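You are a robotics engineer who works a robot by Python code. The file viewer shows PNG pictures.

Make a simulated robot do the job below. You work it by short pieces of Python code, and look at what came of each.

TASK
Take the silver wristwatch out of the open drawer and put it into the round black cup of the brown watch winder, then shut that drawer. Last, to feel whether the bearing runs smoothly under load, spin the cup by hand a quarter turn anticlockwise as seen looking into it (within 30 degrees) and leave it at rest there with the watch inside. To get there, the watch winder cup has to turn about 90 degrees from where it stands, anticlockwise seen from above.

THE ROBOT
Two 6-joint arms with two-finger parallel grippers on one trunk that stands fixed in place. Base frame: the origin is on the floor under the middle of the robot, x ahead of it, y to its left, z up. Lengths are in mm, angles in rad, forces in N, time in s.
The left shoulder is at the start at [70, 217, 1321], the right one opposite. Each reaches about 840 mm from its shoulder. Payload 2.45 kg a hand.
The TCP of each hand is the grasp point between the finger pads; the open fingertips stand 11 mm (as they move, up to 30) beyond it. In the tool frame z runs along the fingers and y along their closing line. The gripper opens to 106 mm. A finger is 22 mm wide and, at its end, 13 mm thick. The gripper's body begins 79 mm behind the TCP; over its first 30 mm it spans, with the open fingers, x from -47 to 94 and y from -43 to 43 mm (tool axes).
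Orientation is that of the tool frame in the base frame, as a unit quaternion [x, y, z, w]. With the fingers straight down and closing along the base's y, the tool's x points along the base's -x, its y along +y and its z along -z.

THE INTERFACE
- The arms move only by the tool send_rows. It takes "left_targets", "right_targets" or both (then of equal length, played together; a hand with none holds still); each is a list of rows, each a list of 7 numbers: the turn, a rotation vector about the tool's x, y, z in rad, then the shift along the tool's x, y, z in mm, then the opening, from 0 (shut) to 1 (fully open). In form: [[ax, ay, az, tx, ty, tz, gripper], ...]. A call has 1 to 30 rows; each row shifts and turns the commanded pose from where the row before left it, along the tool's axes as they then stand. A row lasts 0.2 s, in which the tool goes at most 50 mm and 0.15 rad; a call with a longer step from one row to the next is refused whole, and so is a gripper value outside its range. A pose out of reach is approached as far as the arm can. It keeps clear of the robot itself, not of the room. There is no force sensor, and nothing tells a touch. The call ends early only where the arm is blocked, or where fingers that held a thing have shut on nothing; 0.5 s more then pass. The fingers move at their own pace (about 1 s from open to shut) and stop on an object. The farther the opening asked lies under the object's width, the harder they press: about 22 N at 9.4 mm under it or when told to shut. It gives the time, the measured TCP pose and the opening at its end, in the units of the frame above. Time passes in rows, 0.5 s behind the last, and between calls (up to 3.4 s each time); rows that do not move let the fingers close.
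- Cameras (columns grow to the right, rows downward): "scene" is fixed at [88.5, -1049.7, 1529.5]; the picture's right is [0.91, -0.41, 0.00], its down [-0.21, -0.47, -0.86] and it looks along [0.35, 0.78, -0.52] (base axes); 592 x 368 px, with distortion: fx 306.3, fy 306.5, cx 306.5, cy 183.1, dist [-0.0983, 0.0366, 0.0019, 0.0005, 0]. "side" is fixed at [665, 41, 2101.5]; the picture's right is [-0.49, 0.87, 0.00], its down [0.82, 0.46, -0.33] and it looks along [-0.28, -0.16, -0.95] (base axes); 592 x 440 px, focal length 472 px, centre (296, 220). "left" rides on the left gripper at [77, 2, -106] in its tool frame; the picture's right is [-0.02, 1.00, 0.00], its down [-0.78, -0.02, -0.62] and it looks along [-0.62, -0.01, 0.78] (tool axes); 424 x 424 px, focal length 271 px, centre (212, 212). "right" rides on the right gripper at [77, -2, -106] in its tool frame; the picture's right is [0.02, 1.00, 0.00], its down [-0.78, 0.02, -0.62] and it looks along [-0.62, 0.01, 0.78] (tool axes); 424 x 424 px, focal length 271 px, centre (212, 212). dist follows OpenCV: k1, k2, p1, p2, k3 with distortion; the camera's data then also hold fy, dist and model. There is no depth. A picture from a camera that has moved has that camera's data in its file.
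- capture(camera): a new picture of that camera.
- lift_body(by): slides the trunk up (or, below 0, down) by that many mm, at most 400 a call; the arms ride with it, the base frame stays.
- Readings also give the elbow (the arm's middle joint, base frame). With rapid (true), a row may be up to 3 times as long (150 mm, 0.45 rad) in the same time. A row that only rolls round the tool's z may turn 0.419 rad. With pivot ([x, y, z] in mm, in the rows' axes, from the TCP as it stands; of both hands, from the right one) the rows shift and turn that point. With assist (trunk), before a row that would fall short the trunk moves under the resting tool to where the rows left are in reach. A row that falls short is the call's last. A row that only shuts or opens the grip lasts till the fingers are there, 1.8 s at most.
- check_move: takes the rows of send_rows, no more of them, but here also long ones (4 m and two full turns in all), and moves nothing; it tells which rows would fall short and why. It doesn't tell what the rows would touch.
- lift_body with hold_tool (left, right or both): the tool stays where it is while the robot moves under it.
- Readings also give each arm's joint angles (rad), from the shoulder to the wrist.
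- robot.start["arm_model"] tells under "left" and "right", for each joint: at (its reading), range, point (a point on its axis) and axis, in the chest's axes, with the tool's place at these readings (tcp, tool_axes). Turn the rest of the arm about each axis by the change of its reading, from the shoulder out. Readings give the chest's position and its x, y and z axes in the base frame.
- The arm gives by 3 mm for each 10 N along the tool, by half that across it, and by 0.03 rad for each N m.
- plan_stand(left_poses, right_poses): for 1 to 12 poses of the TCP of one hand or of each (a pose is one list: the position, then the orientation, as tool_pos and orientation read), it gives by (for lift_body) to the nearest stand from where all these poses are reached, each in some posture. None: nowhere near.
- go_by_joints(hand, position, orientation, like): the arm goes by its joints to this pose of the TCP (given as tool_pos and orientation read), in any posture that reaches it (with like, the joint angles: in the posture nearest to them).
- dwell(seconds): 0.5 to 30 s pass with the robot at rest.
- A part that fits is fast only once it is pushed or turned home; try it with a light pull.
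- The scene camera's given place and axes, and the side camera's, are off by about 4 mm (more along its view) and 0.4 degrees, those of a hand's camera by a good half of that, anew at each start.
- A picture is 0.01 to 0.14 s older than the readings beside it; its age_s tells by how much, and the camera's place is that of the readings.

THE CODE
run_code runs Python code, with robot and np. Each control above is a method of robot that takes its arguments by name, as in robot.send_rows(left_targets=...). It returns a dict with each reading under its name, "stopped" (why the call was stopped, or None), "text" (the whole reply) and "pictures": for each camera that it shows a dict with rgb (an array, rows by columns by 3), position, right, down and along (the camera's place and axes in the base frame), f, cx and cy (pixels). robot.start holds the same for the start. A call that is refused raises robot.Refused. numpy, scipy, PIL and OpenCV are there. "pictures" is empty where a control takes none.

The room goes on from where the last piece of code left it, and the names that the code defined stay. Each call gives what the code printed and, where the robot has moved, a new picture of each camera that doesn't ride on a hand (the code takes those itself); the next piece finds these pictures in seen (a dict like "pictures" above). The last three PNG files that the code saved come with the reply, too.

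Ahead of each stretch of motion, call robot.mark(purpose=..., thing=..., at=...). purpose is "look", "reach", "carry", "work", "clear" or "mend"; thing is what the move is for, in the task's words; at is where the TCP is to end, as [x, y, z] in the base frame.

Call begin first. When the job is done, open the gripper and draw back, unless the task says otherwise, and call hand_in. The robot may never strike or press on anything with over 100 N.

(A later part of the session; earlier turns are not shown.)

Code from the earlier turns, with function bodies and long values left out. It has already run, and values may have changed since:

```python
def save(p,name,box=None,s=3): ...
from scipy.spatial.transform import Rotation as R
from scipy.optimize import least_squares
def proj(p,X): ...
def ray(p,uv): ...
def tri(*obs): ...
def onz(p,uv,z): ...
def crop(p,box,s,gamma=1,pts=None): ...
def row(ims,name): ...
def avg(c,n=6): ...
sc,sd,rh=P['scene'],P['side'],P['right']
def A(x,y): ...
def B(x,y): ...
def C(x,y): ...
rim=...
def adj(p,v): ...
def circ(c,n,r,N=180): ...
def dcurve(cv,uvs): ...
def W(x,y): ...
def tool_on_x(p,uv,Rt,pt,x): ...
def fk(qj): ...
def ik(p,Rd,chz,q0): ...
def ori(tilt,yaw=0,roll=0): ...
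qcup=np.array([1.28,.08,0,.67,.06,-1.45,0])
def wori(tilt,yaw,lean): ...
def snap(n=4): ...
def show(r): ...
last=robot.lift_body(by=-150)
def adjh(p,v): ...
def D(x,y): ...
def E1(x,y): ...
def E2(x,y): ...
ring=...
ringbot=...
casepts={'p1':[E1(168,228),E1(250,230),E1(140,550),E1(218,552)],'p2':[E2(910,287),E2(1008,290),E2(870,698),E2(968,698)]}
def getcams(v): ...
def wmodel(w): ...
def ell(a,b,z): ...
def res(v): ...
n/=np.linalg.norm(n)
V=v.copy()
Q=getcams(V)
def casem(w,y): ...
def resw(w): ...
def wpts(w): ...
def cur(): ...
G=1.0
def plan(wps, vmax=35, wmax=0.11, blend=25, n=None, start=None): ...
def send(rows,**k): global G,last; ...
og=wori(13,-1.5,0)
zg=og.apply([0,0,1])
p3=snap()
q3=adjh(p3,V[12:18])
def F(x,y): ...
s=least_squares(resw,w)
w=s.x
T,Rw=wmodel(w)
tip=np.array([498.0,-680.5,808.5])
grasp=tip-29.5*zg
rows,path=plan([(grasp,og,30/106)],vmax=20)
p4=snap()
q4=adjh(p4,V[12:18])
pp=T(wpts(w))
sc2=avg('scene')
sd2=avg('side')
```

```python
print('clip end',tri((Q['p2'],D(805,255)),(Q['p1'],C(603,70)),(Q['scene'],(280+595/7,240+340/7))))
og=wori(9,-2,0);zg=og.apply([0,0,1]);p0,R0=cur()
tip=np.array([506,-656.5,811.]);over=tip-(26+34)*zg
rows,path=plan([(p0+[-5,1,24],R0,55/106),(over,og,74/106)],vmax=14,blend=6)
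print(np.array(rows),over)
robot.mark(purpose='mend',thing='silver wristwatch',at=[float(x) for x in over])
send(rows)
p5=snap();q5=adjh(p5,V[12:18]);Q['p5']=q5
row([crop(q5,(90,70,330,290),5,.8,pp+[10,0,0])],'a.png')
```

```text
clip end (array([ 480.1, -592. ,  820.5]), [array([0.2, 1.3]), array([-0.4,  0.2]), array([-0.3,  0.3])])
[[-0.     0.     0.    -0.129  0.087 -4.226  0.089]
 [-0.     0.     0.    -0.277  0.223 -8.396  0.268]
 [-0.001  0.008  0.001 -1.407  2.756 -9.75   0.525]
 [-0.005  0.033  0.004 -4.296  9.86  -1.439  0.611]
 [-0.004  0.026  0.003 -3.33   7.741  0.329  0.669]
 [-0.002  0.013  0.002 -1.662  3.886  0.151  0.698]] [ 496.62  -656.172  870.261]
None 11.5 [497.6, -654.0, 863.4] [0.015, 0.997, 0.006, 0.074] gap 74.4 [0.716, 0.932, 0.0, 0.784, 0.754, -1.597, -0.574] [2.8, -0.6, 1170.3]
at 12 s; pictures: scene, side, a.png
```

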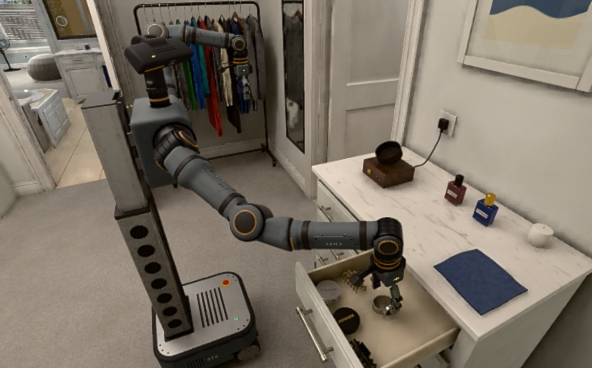

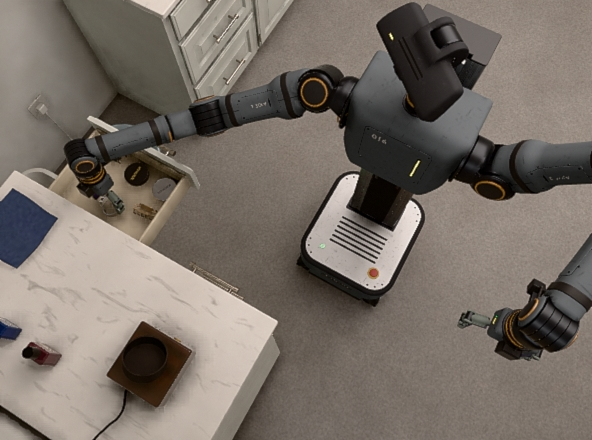

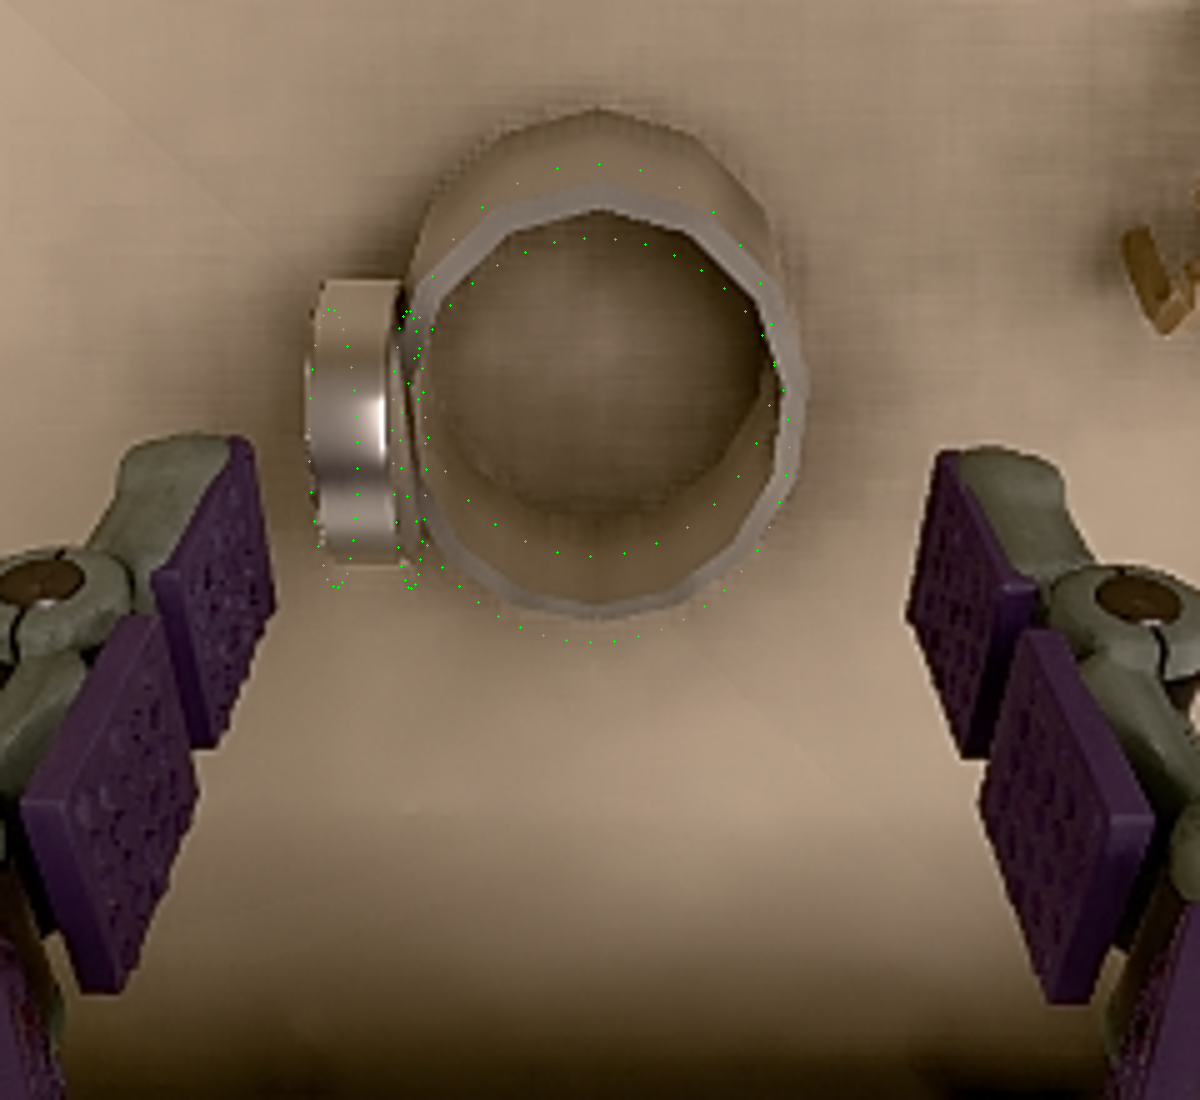

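```python
def F5(x,y):return (90+x/5,70+y/5)
for uv,x in [(F5(250,440),11),(F5(938,452),11),(F5(275,608),-11),(F5(906,615),-11),(F5(122,465),9),(F5(1062,478),9)]:print(tool_on_x(q5,uv,p5['tR'],p5['tp'],x))
r5=np.array([F5(*a) for a in [(425,298),(503,220),(598,195),(692,217),(768,292),(795,385),(787,475),(742,552),(675,597),(596,612),(518,597),(450,548)]])
b5=np.array([F5(*a) for a in [(435,195),(505,132),(598,108),(695,135),(765,208)]])
c5=np.array([F5(322,280),F5(403,280),F5(325,566),F5(402,565)])
w0=w.copy()
def fitpose(q,r5,b5,c5,w0,free=(0,1,2,3)):
    free=list(free)
    def f(x):
        w=w0.copy();w[free]=x;T,Rw=wmodel(w)
        r=list(dcurve(proj(q,T(ell(w[6],w[7],w[8]))),r5))
        if b5 is not None:r+=list(dcurve(proj(q,T(ell(w[6]+1.5,w[7]+1.5,-w[8]))),b5))
        d=Rw.inv().apply(T([0,w[9],0])-q['position']);e=np.array([-d[2],0,d[0]]);e/=np.linalg.norm(e)
        M=np.array([-e*w[11]+[0,w[10],0],-e*w[11]+[0,w[9],0],e*w[11]+[0,w[10],0],e*w[11]+[0,w[9],0]])+[w[13],0,w[12]]
        return np.r_[r,(proj(q,T(M))-c5).ravel()]
    s=least_squares(f,w0[free]);w=w0.copy();w[free]=s.x;return w,s.cost
w0[4]=w0[5]=w0[13]=0;w0[12]=7.5
w,c=fitpose(q5,r5,b5,c5,w0);print(w,c)
```

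```text
[ 11.  -35.6  24.3]
[11.  37.7 24.6]
[-11. -36.  25.]
[-11.   37.9  25.8]
[  9.  -48.9  22. ]
[ 9. 51. 23.]
[ 500.273 -652.372  812.096   -1.161    0.       0.      29.504   23.972    9.636  -23.149  -32.562   17.14     7.5      0.   ] 5.595634244681725
at 12 s; pictures: none, as the robot has not moved
```

```python
og=wori(9,-1.5,0);zg=og.apply([0,0,1])
tip=np.array([501,-656.8,811.3]);grasp=tip-27.3*zg
rows,path=plan([(grasp,og,74/106)],vmax=14)
robot.mark(purpose='reach',thing='silver wristwatch',at=[float(x) for x in grasp])
send(rows+[[0,0,0,0,0,0,49/106]]);print(grasp)
p6=snap();q6=adjh(p6,V[12:18]);T,Rw=wmodel(w);pp=T(wpts(w))
row([crop(q6,(90,70,330,290),5,.8,pp)],'a.png')
```

```text
None 13.6 [495.8, -656.7, 838.5] [0.015, 0.997, 0.001, 0.079] gap 54.1 [0.689, 0.916, 0.0, 0.745, 0.754, -1.529, -0.593] [2.7, -0.5, 1170.3]
[ 496.731 -656.688  838.264]
at 14 s; pictures: scene, side, a.png
```

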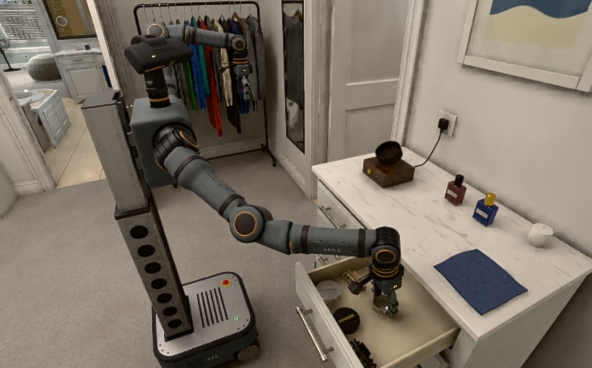

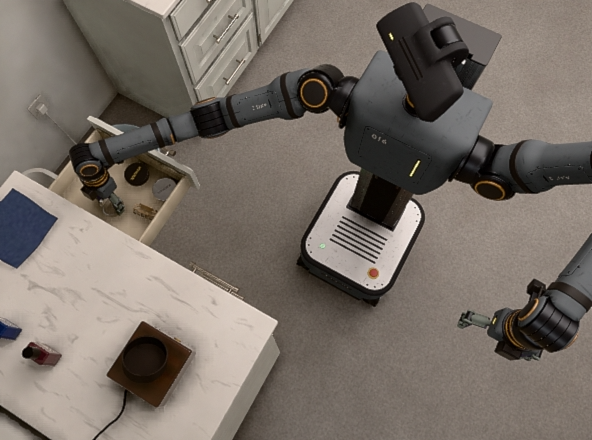

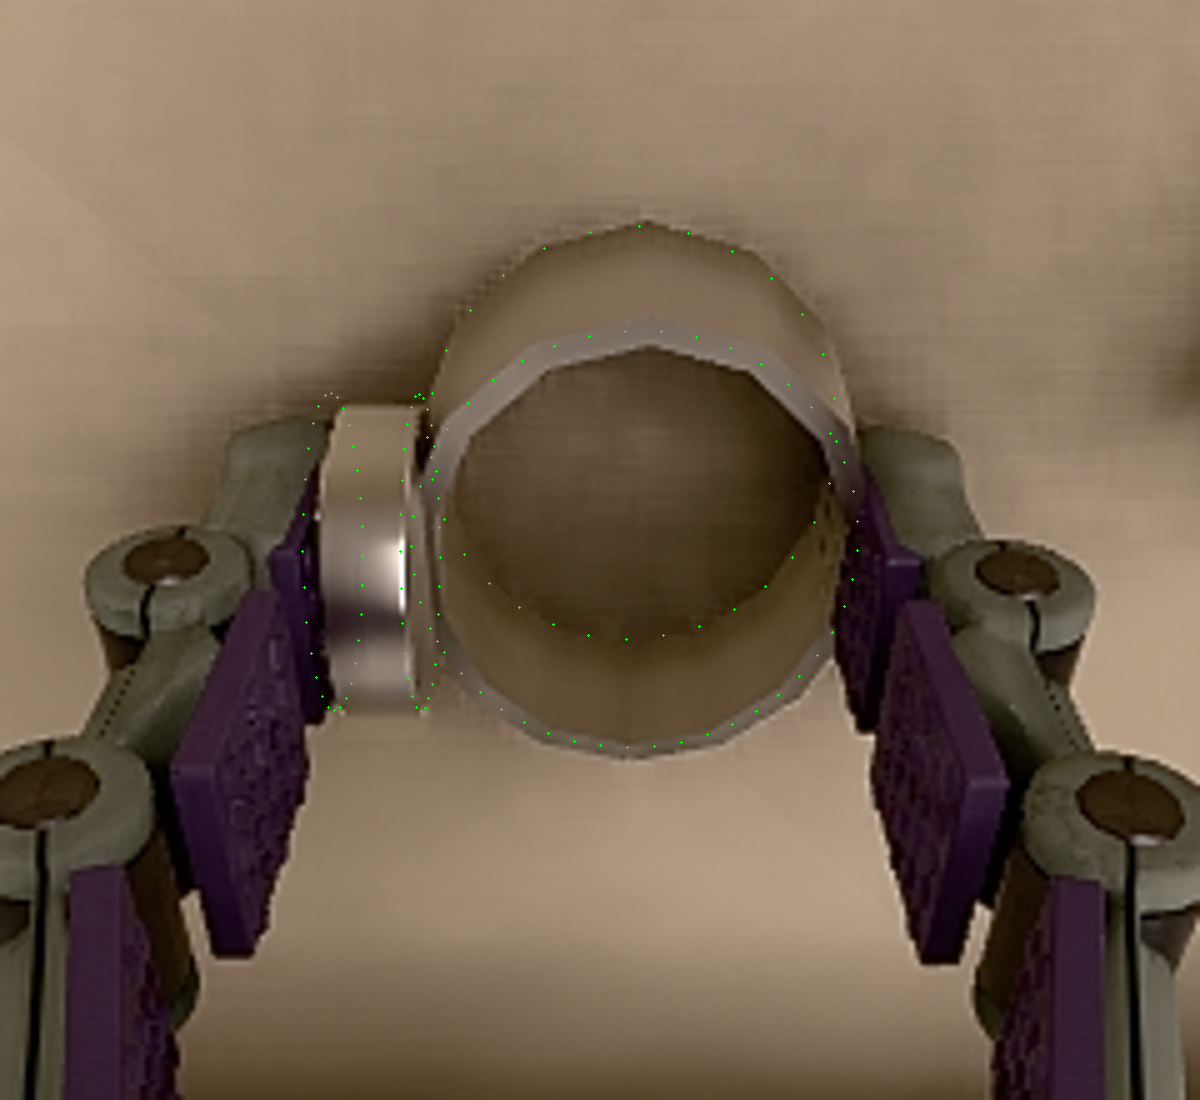

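```python
cupc=V[24:27].copy();cupn=n.copy()
for chz in [1320,1345,1370]:
    print(chz)
    for y in [-600,-630]:
      for x,t,l in [(235,0,0),(235,0,12),(235,0,25),(235,-8,0),(380,12,12),(520,25,12)]:
        qq,e=ik(np.array([x,y,850]),wori(t,0,l),chz,np.array([0,1.1,0,1.2,1.3,-1,-.4]));print('  ',y,x,t,l,qq.round(2),round(e,1))
    for d in [0,5]:print('  spin',d,ik(cupc-d*cupn,ori(28.5,0,-45),chz,qcup))
    print('  place',ik(cupc+15*cupn,ori(37.5),chz,qcup))
```

```text
1320
   -600 235 0 0 [-0.95  1.57  0.    1.34  1.9  -0.75 -0.4 ] 30.8
   -600 235 0 12 [-0.95  1.57  0.    1.53  1.3  -0.75  0.2 ] 36.7
   -600 235 0 25 [-1.    1.57  0.    1.72  0.76 -0.89  0.73] 26.7
   -600 235 -8 0 [-0.9   1.57  0.    1.37  1.76 -0.88 -0.27] 15.0
   -600 380 12 12 [-0.4   1.18  0.    1.45  1.   -0.9  -0.03] 0.0
   -600 520 25 12 [ 0.21  0.78  0.    1.04  0.74 -0.91 -0.41] 0.0
   -630 235 0 0 [-0.97  1.57  0.    1.25  2.02 -0.75 -0.54] 22.1
   -630 235 0 12 [-0.95  1.57  0.    1.42  1.45 -0.7   0.01] 32.1
   -630 235 0 25 [-1.    1.57  0.    1.61  0.84 -0.81  0.61] 26.7
   -630 235 -8 0 [-0.91  1.57  0.    1.28  1.84 -0.86 -0.39] 7.5
   -630 380 12 12 [-0.33  1.15  0.    1.33  1.05 -0.91 -0.16] 0.0
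   -630 520 25 12 [ 0.3   0.78  0.    0.88  0.79 -0.89 -0.54] 0.0
  spin 0 (array([ 1.085,  0.075,  0.   ,  0.693,  0.066, -1.284,  0.725]), np.float64(5.191066769998517e-13))
  spin 5 (array([ 1.098,  0.074,  0.   ,  0.654,  0.065, -1.259,  0.723]), np.float64(8.977834260196026e-13))
  place (array([ 0.89 ,  0.086,  0.   ,  1.032,  0.088, -1.271, -0.046]), np.float64(7.463290909750078e-13))
1345
   -600 235 0 0 [-1.02  1.57  0.    1.37  1.89 -0.63 -0.38] 14.6
   -600 235 0 12 [-1.02  1.57  0.    1.54  1.25 -0.63  0.25] 19.6
   -600 235 0 25 [-1.06  1.57  0.    1.69  0.72 -0.78  0.77] 9.6
   -600 235 -8 0 [-0.94  1.55  0.    1.4   1.73 -0.78 -0.25] 0.0
   -600 380 12 12 [-0.31  1.05  0.    1.37  0.91 -0.93 -0.11] 0.0
   -600 520 25 12 [ 0.25  0.73  0.    0.93  0.72 -0.86 -0.47] 0.0
   -630 235 0 0 [-1.03  1.57  0.    1.29  2.01 -0.62 -0.52] 6.4
   -630 235 0 12 [-1.02  1.57  0.    1.43  1.41 -0.58  0.07] 15.0
   -630 235 0 25 [-1.06  1.57  0.    1.6   0.79 -0.7   0.67] 9.2
   -630 235 -8 0 [-0.67  1.34  0.    1.26  1.53 -1.   -0.36] 0.0
   -630 380 12 12 [-0.24  1.04  0.    1.25  0.97 -0.92 -0.24] 0.0
   -630 520 25 12 [ 0.36  0.74  0.    0.75  0.78 -0.82 -0.62] 0.0
  spin 0 (array([ 1.069,  0.074,  0.   ,  0.645,  0.067, -1.22 ,  0.723]), np.float64(4.058384276362215e-13))
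  spin 5 (array([ 1.087,  0.073,  0.   ,  0.599,  0.066, -1.192,  0.72 ]), np.float64(9.54960054981762e-12))
  place (array([ 0.863,  0.085,  0.   ,  1.   ,  0.089, -1.213, -0.049]), np.float64(5.021419013433287e-13))
1370
   -600 235 0 0 [-0.91  1.42  0.    1.38  1.66 -0.66 -0.31] 0.0
   -600 235 0 12 [-1.08  1.57  0.    1.54  1.2  -0.52  0.31] 0.9
   -600 235 0 25 [-0.86  1.28  0.    1.64  0.62 -0.87  0.52] 0.0
   -600 235 -8 0 [-0.6   1.22  0.    1.31  1.35 -1.04 -0.28] 0.0
   -600 380 12 12 [-0.24  0.95  0.    1.29  0.84 -0.93 -0.18] 0.0
   -600 520 25 12 [ 0.31  0.68  0.    0.8   0.71 -0.79 -0.54] 0.0
   -630 235 0 0 [-0.73  1.3   0.    1.25  1.6  -0.8  -0.44] 0.0
   -630 235 0 12 [-0.91  1.41  0.    1.43  1.24 -0.64  0.05] 0.0
   -630 235 0 25 [-0.84  1.28  0.    1.55  0.69 -0.81  0.42] 0.0
   -630 235 -8 0 [-0.49  1.16  0.    1.17  1.33 -1.1  -0.41] 0.0
   -630 380 12 12 [-0.17  0.95  0.    1.16  0.9  -0.91 -0.31] 0.0
   -630 520 25 12 [ 0.45  0.69  0.    0.57  0.78 -0.74 -0.73] 0.0
  spin 0 (array([ 1.065,  0.073,  0.   ,  0.574,  0.068, -1.146,  0.719]), np.float64(4.72191743008802e-13))
  spin 5 (array([ 1.09 ,  0.072,  0.   ,  0.515,  0.067, -1.112,  0.716]), np.float64(7.118178104082912e-13))
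  place (array([ 0.843,  0.083,  0.   ,  0.957,  0.09 , -1.15 , -0.052]), np.float64(5.548945475887569e-13))
at 14 s; pictures: none, as the robot has not moved
```

```python
def cupframe(n):
    ax=np.cross([0,0,1],n);return R.from_rotvec(ax/np.linalg.norm(ax)*np.arccos(n[2]))
cupn=np.array([-.477,0.01,.879]);cupn/=np.linalg.norm(cupn);Rc=cupframe(cupn)
op=Rc*wori(9,0,-8);overc=cupc+cupn*35-36*op.apply([0,0,1])
robot.mark(purpose='carry',thing='silver wristwatch',at=[float(x) for x in overc])
last=robot.lift_body(by=200);show(last)
p7=snap()
dif=np.abs(p7['rgb'][130:220,150:260]-p6['rgb'][130:220,150:260]).mean()
rows,path=plan([(overc,op,G)],vmax=42)
ck=robot.check_move(right_targets=rows)['text'];print(len(rows),ck,overc)
if last['right_finger_gap']>52.5 and ck.startswith('every row'):
    send(rows)
p8=snap();q8=adjh(p8,V[12:18])
row([crop(p7,(90,70,330,290),3,.8)],'a.png')
row([crop(q8,(60,0,360,300),4,.5,np.r_[circ(cupc,cupn,44.8,60)])],'b.png')
```

```text
None 16.7 [496.7, -658.8, 1037.3] [0.015, 0.997, 0.001, 0.078] gap 54.1 [0.695, 0.915, 0.0, 0.737, 0.75, -1.527, -0.599] [2.6, -1.3, 1370.2]
14 every row is in reach [ 732.293 -264.034 1115.304]
None 20.0 [730.3, -260.1, 1115.3] [-0.015, 0.945, 0.062, 0.32] gap 54.1 [0.754, 0.169, 0.0, 1.258, 0.302, -1.368, -0.066] [4.1, 0.3, 1369.8]
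at 20 s; pictures: scene, side, a.png, b.png
```

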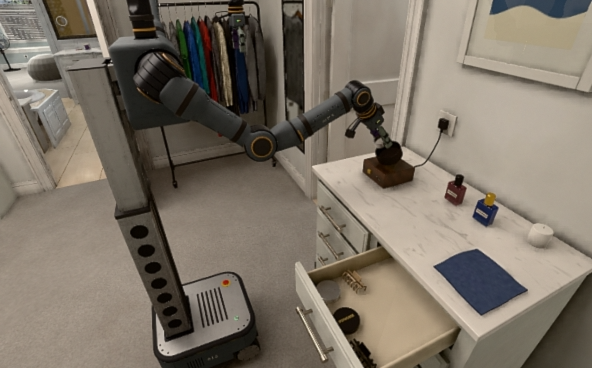

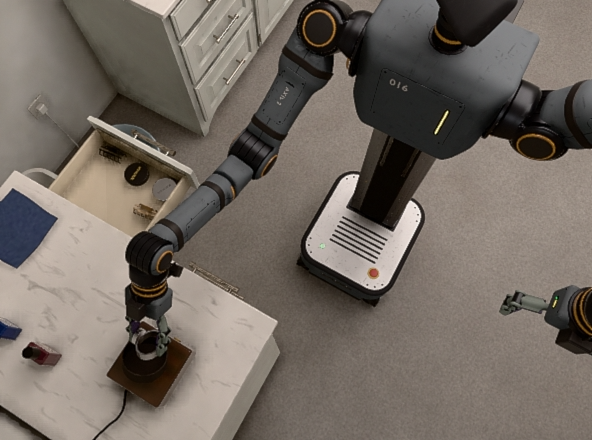

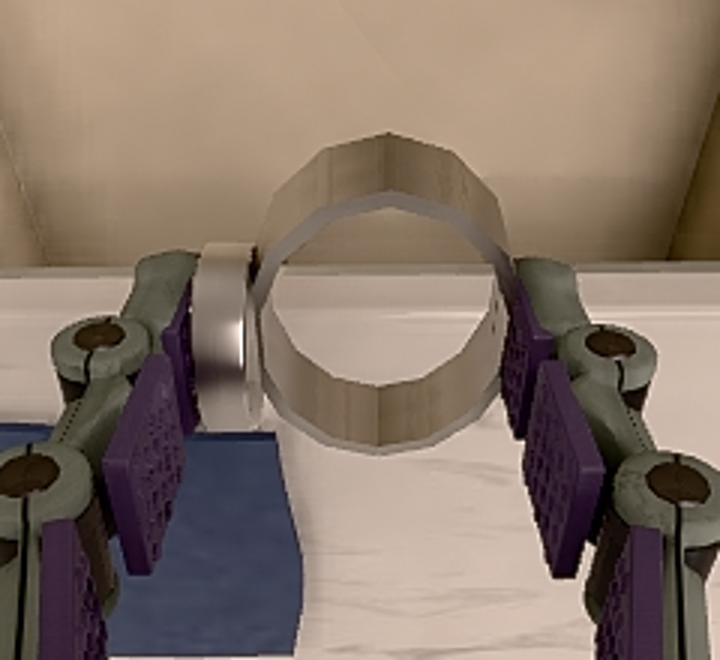

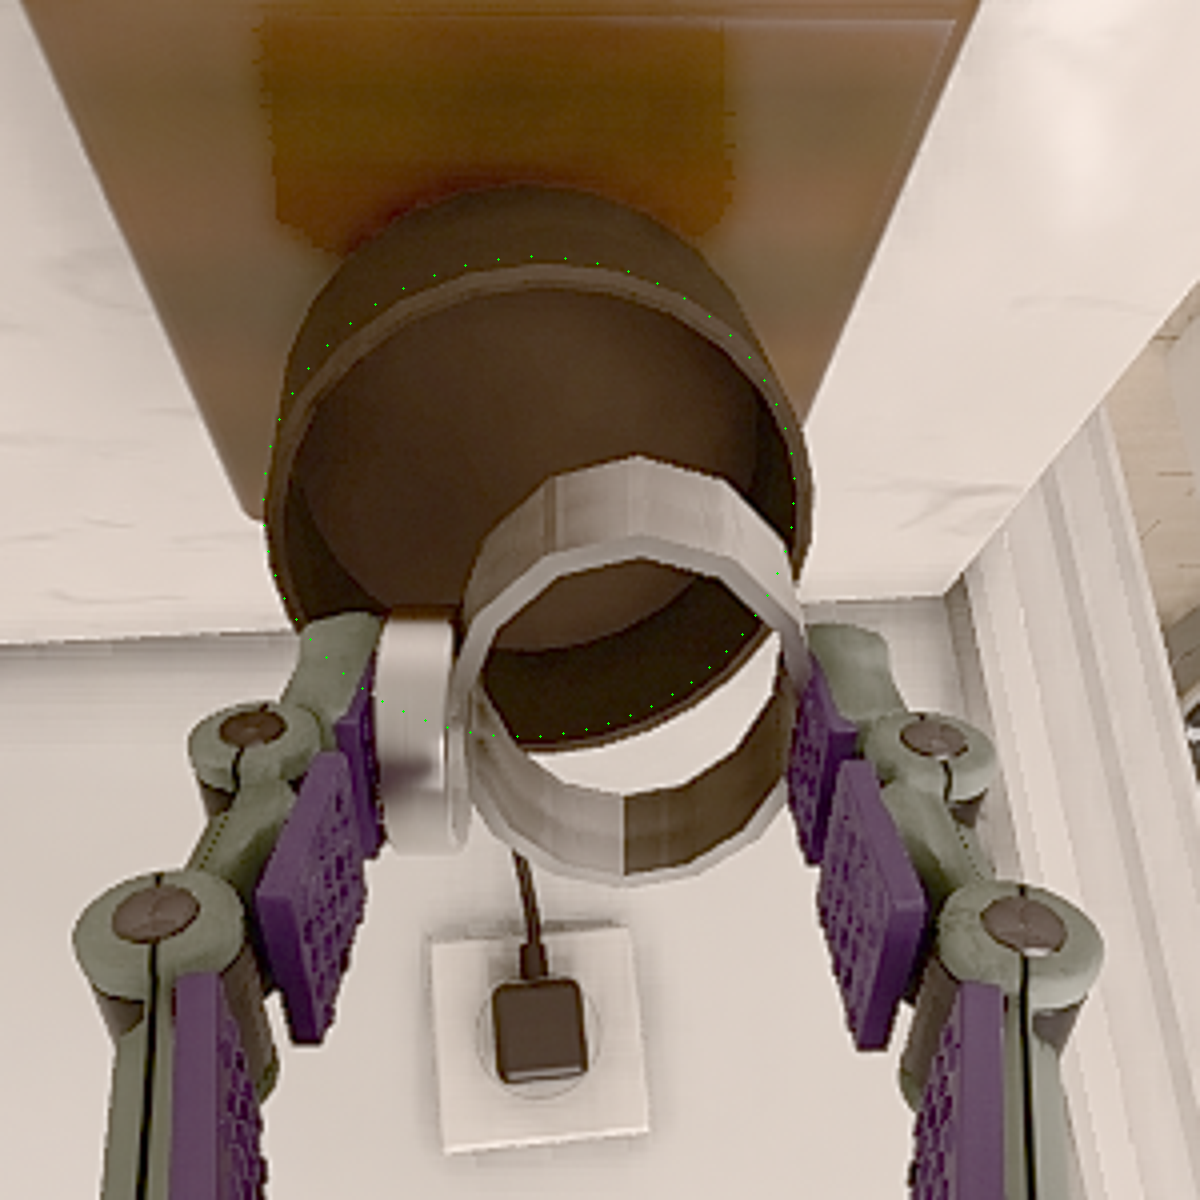

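```python
def F8(L):return np.array([(60+x/4,y/4) for x,y in L])
co=F8([(530,264),(450,273),(380,310),(310,372),(275,450),(265,520),(272,575),(298,630),(620,272),(700,305),(760,365),(803,440),(813,500),(808,560),(772,632),(720,683),(640,730),(560,751),(520,750)])
ci=F8([(530,286),(450,298),(380,332),(320,392),(292,460),(283,530),(292,590),(620,294),(690,324),(750,380),(788,445),(798,505),(750,640),(680,698),(600,731),(540,740)])
cf=F8([(298,490),(315,550),(358,605),(500,650),(560,648),(630,625),(690,585),(757,450),(752,400)])
cb=F8([(530,184),(450,193),(380,225),(320,285),(620,197),(690,240),(730,290)])
def rc(x):
    c=x[:3];n=np.array([x[3],x[4],1]);n/=np.linalg.norm(n);ro,ri,df,db=x[5:9];r=[]
    for cc,rad,uv in [(c,ro,co),(c,ri,ci),(c-n*df,ri,cf),(c-n*db,ro,cb)]:r+=list(dcurve(proj(q8,circ(cc,n,rad)),uv)/.8)
    for k in rim:r+=list(dcurve(proj(Q[k],circ(c+x[9:12],n,(ro+ri)/2+.3)),np.array(rim[k]))/.5)
    return np.r_[r,x[9:12]/2]
s=least_squares(rc,np.r_[cupc,-.54,0,46,43,32,36,0,0,0]);x=s.x;print(s.cost,x)
cupc=x[:3].copy();cupn=np.array([x[3],x[4],1]);cupn/=np.linalg.norm(cupn);ro,ri,df,db=x[5:9];print(cupn,np.degrees(np.arccos(cupn[2])));Rc=cupframe(cupn)
def cuppts():return np.r_[circ(cupc,cupn,ro,60),circ(cupc,cupn,ri,60),circ(cupc-cupn*df,cupn,ri,40)]
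row([crop(q8,(110,35,280,205),7,.45,cuppts())],'a.png')
row([crop(q8,(95,140,175,230),9,.6),crop(q8,(240,140,320,230),9,.6)],'b.png')
sd3=avg('side');sc3=avg('scene')
row([crop(sd3,(495,280,555,330),12,.7),crop(sd3,(115,310,180,385),9,.6)],'c.png')
```

```text
26.662807660199743 [ 769.806 -258.598 1059.221   -0.53     0.015   45.937   43.185   27.958   33.655    0.877   -1.193   -2.847]
[-0.468  0.013  0.883] 27.93767413518805
at 20 s; pictures: a.png, b.png, c.png
```

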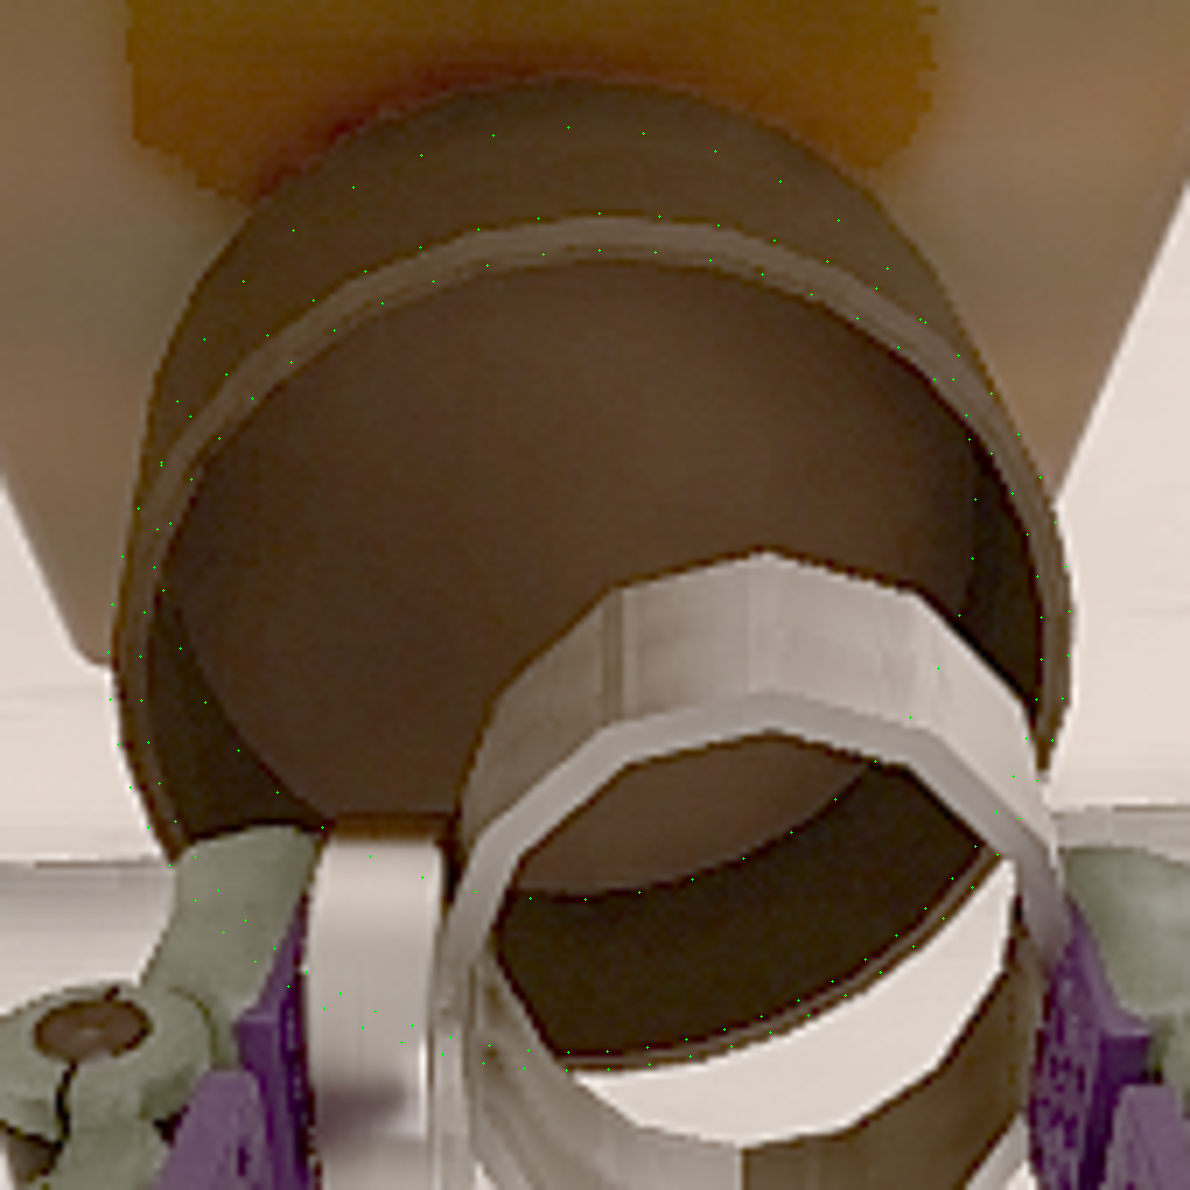

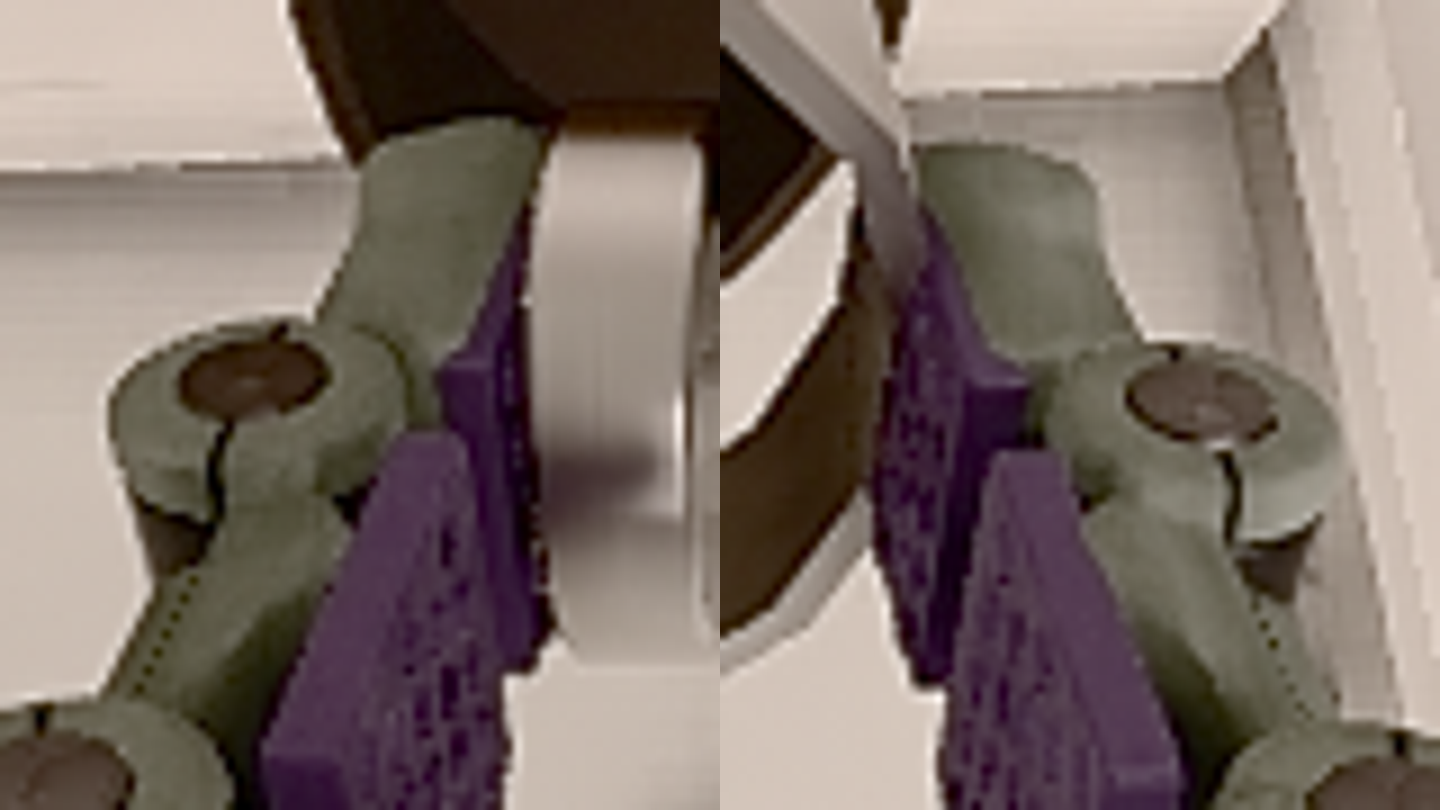

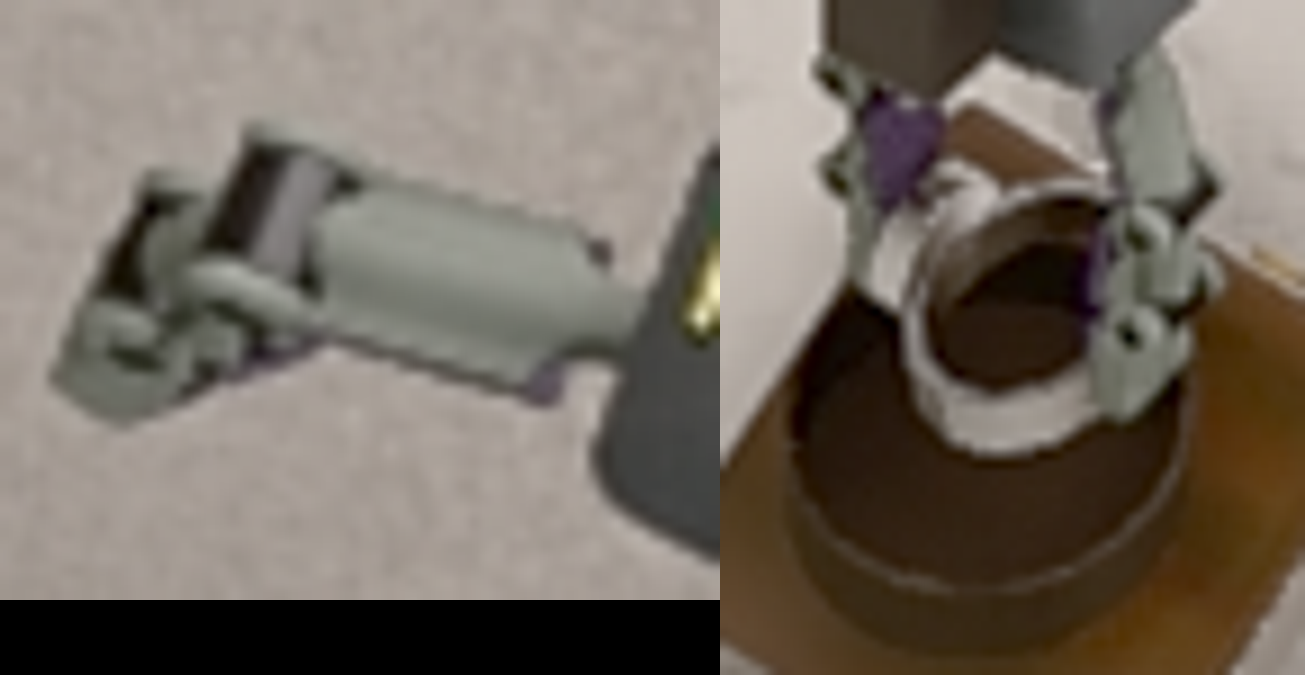

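```python
op=Rc*wori(9,0,-13)
def tcp_for(tipc,o):return cupc+Rc.apply(tipc)-o.apply([0,1.2,27.7])
place=tcp_for([1.5,6,-4],op)
rows,path=plan([(tcp_for([1.5,6,18],op),op,G),(place,op,G)],vmax=11,blend=3)
print(len(rows),place,Rc.inv().apply(cur()[0]+cur()[1].apply([0,1.2,27.7])-cupc))
robot.mark(purpose='carry',thing='silver wristwatch',at=[float(x) for x in place])
send(rows)
print(Rc.inv().apply(cur()[0]+cur()[1].apply([0,1.2,27.7])-cupc))
p9=snap();q9=adjh(p9,V[12:18])
row([crop(q9,(90,70,330,290),5,.5,cuppts())],'a.png')
sd3=avg('side');sc3=avg('scene')
row([crop(sc3,(360,120,420,190),10,.6),crop(sd3,(115,310,185,390),9,.6)],'c.png')
```

```text
7 [ 756.813 -259.634 1077.691] [-4.094  2.669 41.145]
None 22.3 [757.8, -260.6, 1075.7] [-0.017, 0.943, 0.105, 0.316] gap 54.1 [0.841, 0.178, 0.0, 0.976, 0.414, -1.204, -0.157] [4.3, 0.4, 1369.8]
[ 1.523  5.03  -6.229]
at 22 s; pictures: scene, side, a.png, c.png
```

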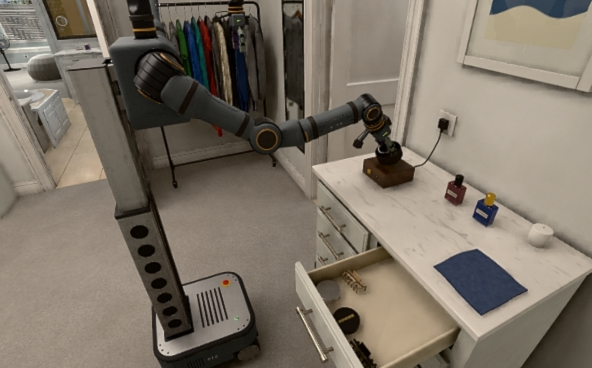

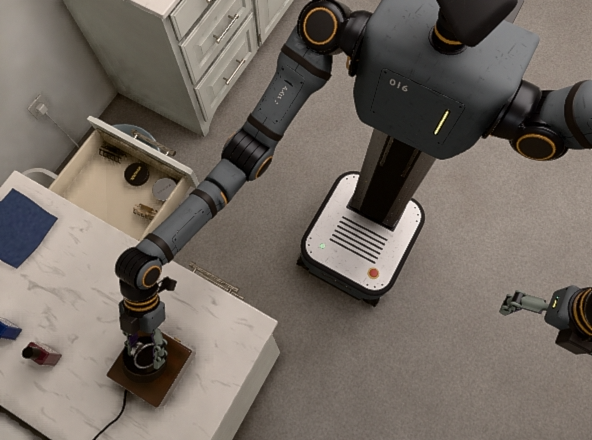

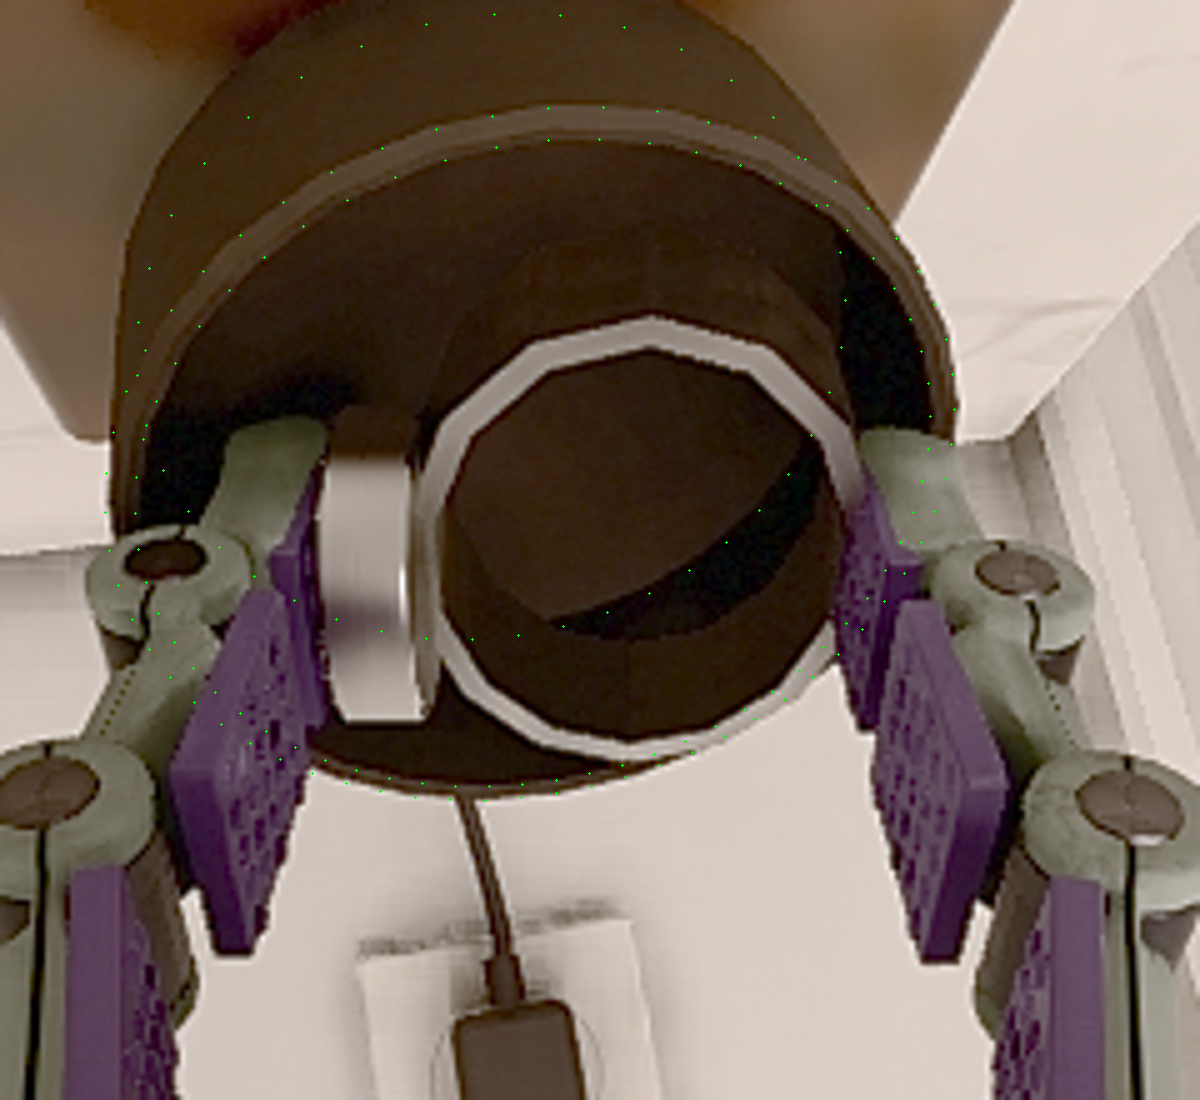

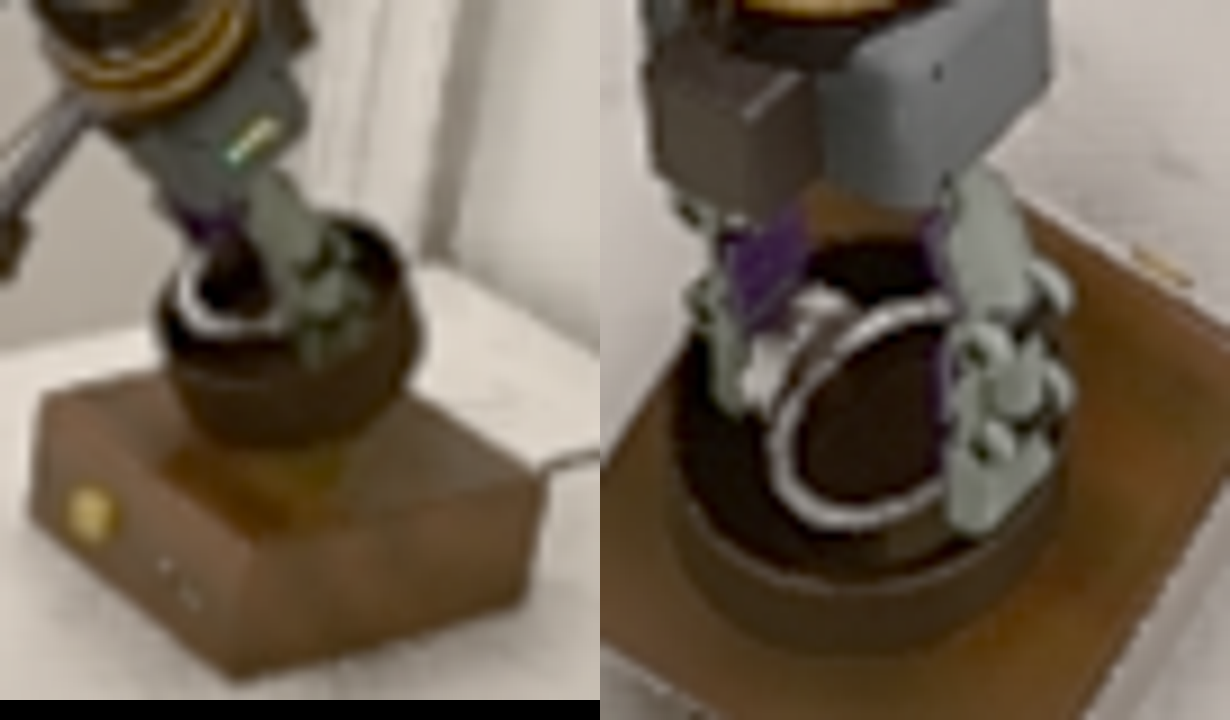

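```python
p0,R0=cur();out=p0+R0.apply([0,1,-55])
robot.mark(purpose='clear',thing='silver wristwatch',at=[float(x) for x in out])
g=60/106
send([[0,0,0,0,0,0,g],[0,0,0,0,0,0,g],[0,0,0,0,.5,-6,g],[0,0,0,0,.5,-14,g],[0,0,0,0,0,-20,g],[0,0,0,0,0,-15,g]])
p10=snap(8);q10=adjh(p10,V[12:18])
row([crop(q10,(100,20,320,240),5,.5,cuppts())],'a.png')
sd4=avg('side',10);sc4=avg('scene',10)
row([crop(sc4,(360,120,420,190),10,.6),crop(sd4,(115,310,185,390),9,.6)],'c.png')
```

```text
None 24.3 [724.3, -272.7, 1121.3] [-0.016, 0.943, 0.104, 0.316] gap 59.7 [0.757, 0.241, 0.0, 1.246, 0.456, -1.381, -0.084] [3.6, 0.2, 1369.8]
at 24 s; pictures: scene, side, a.png, c.png
```

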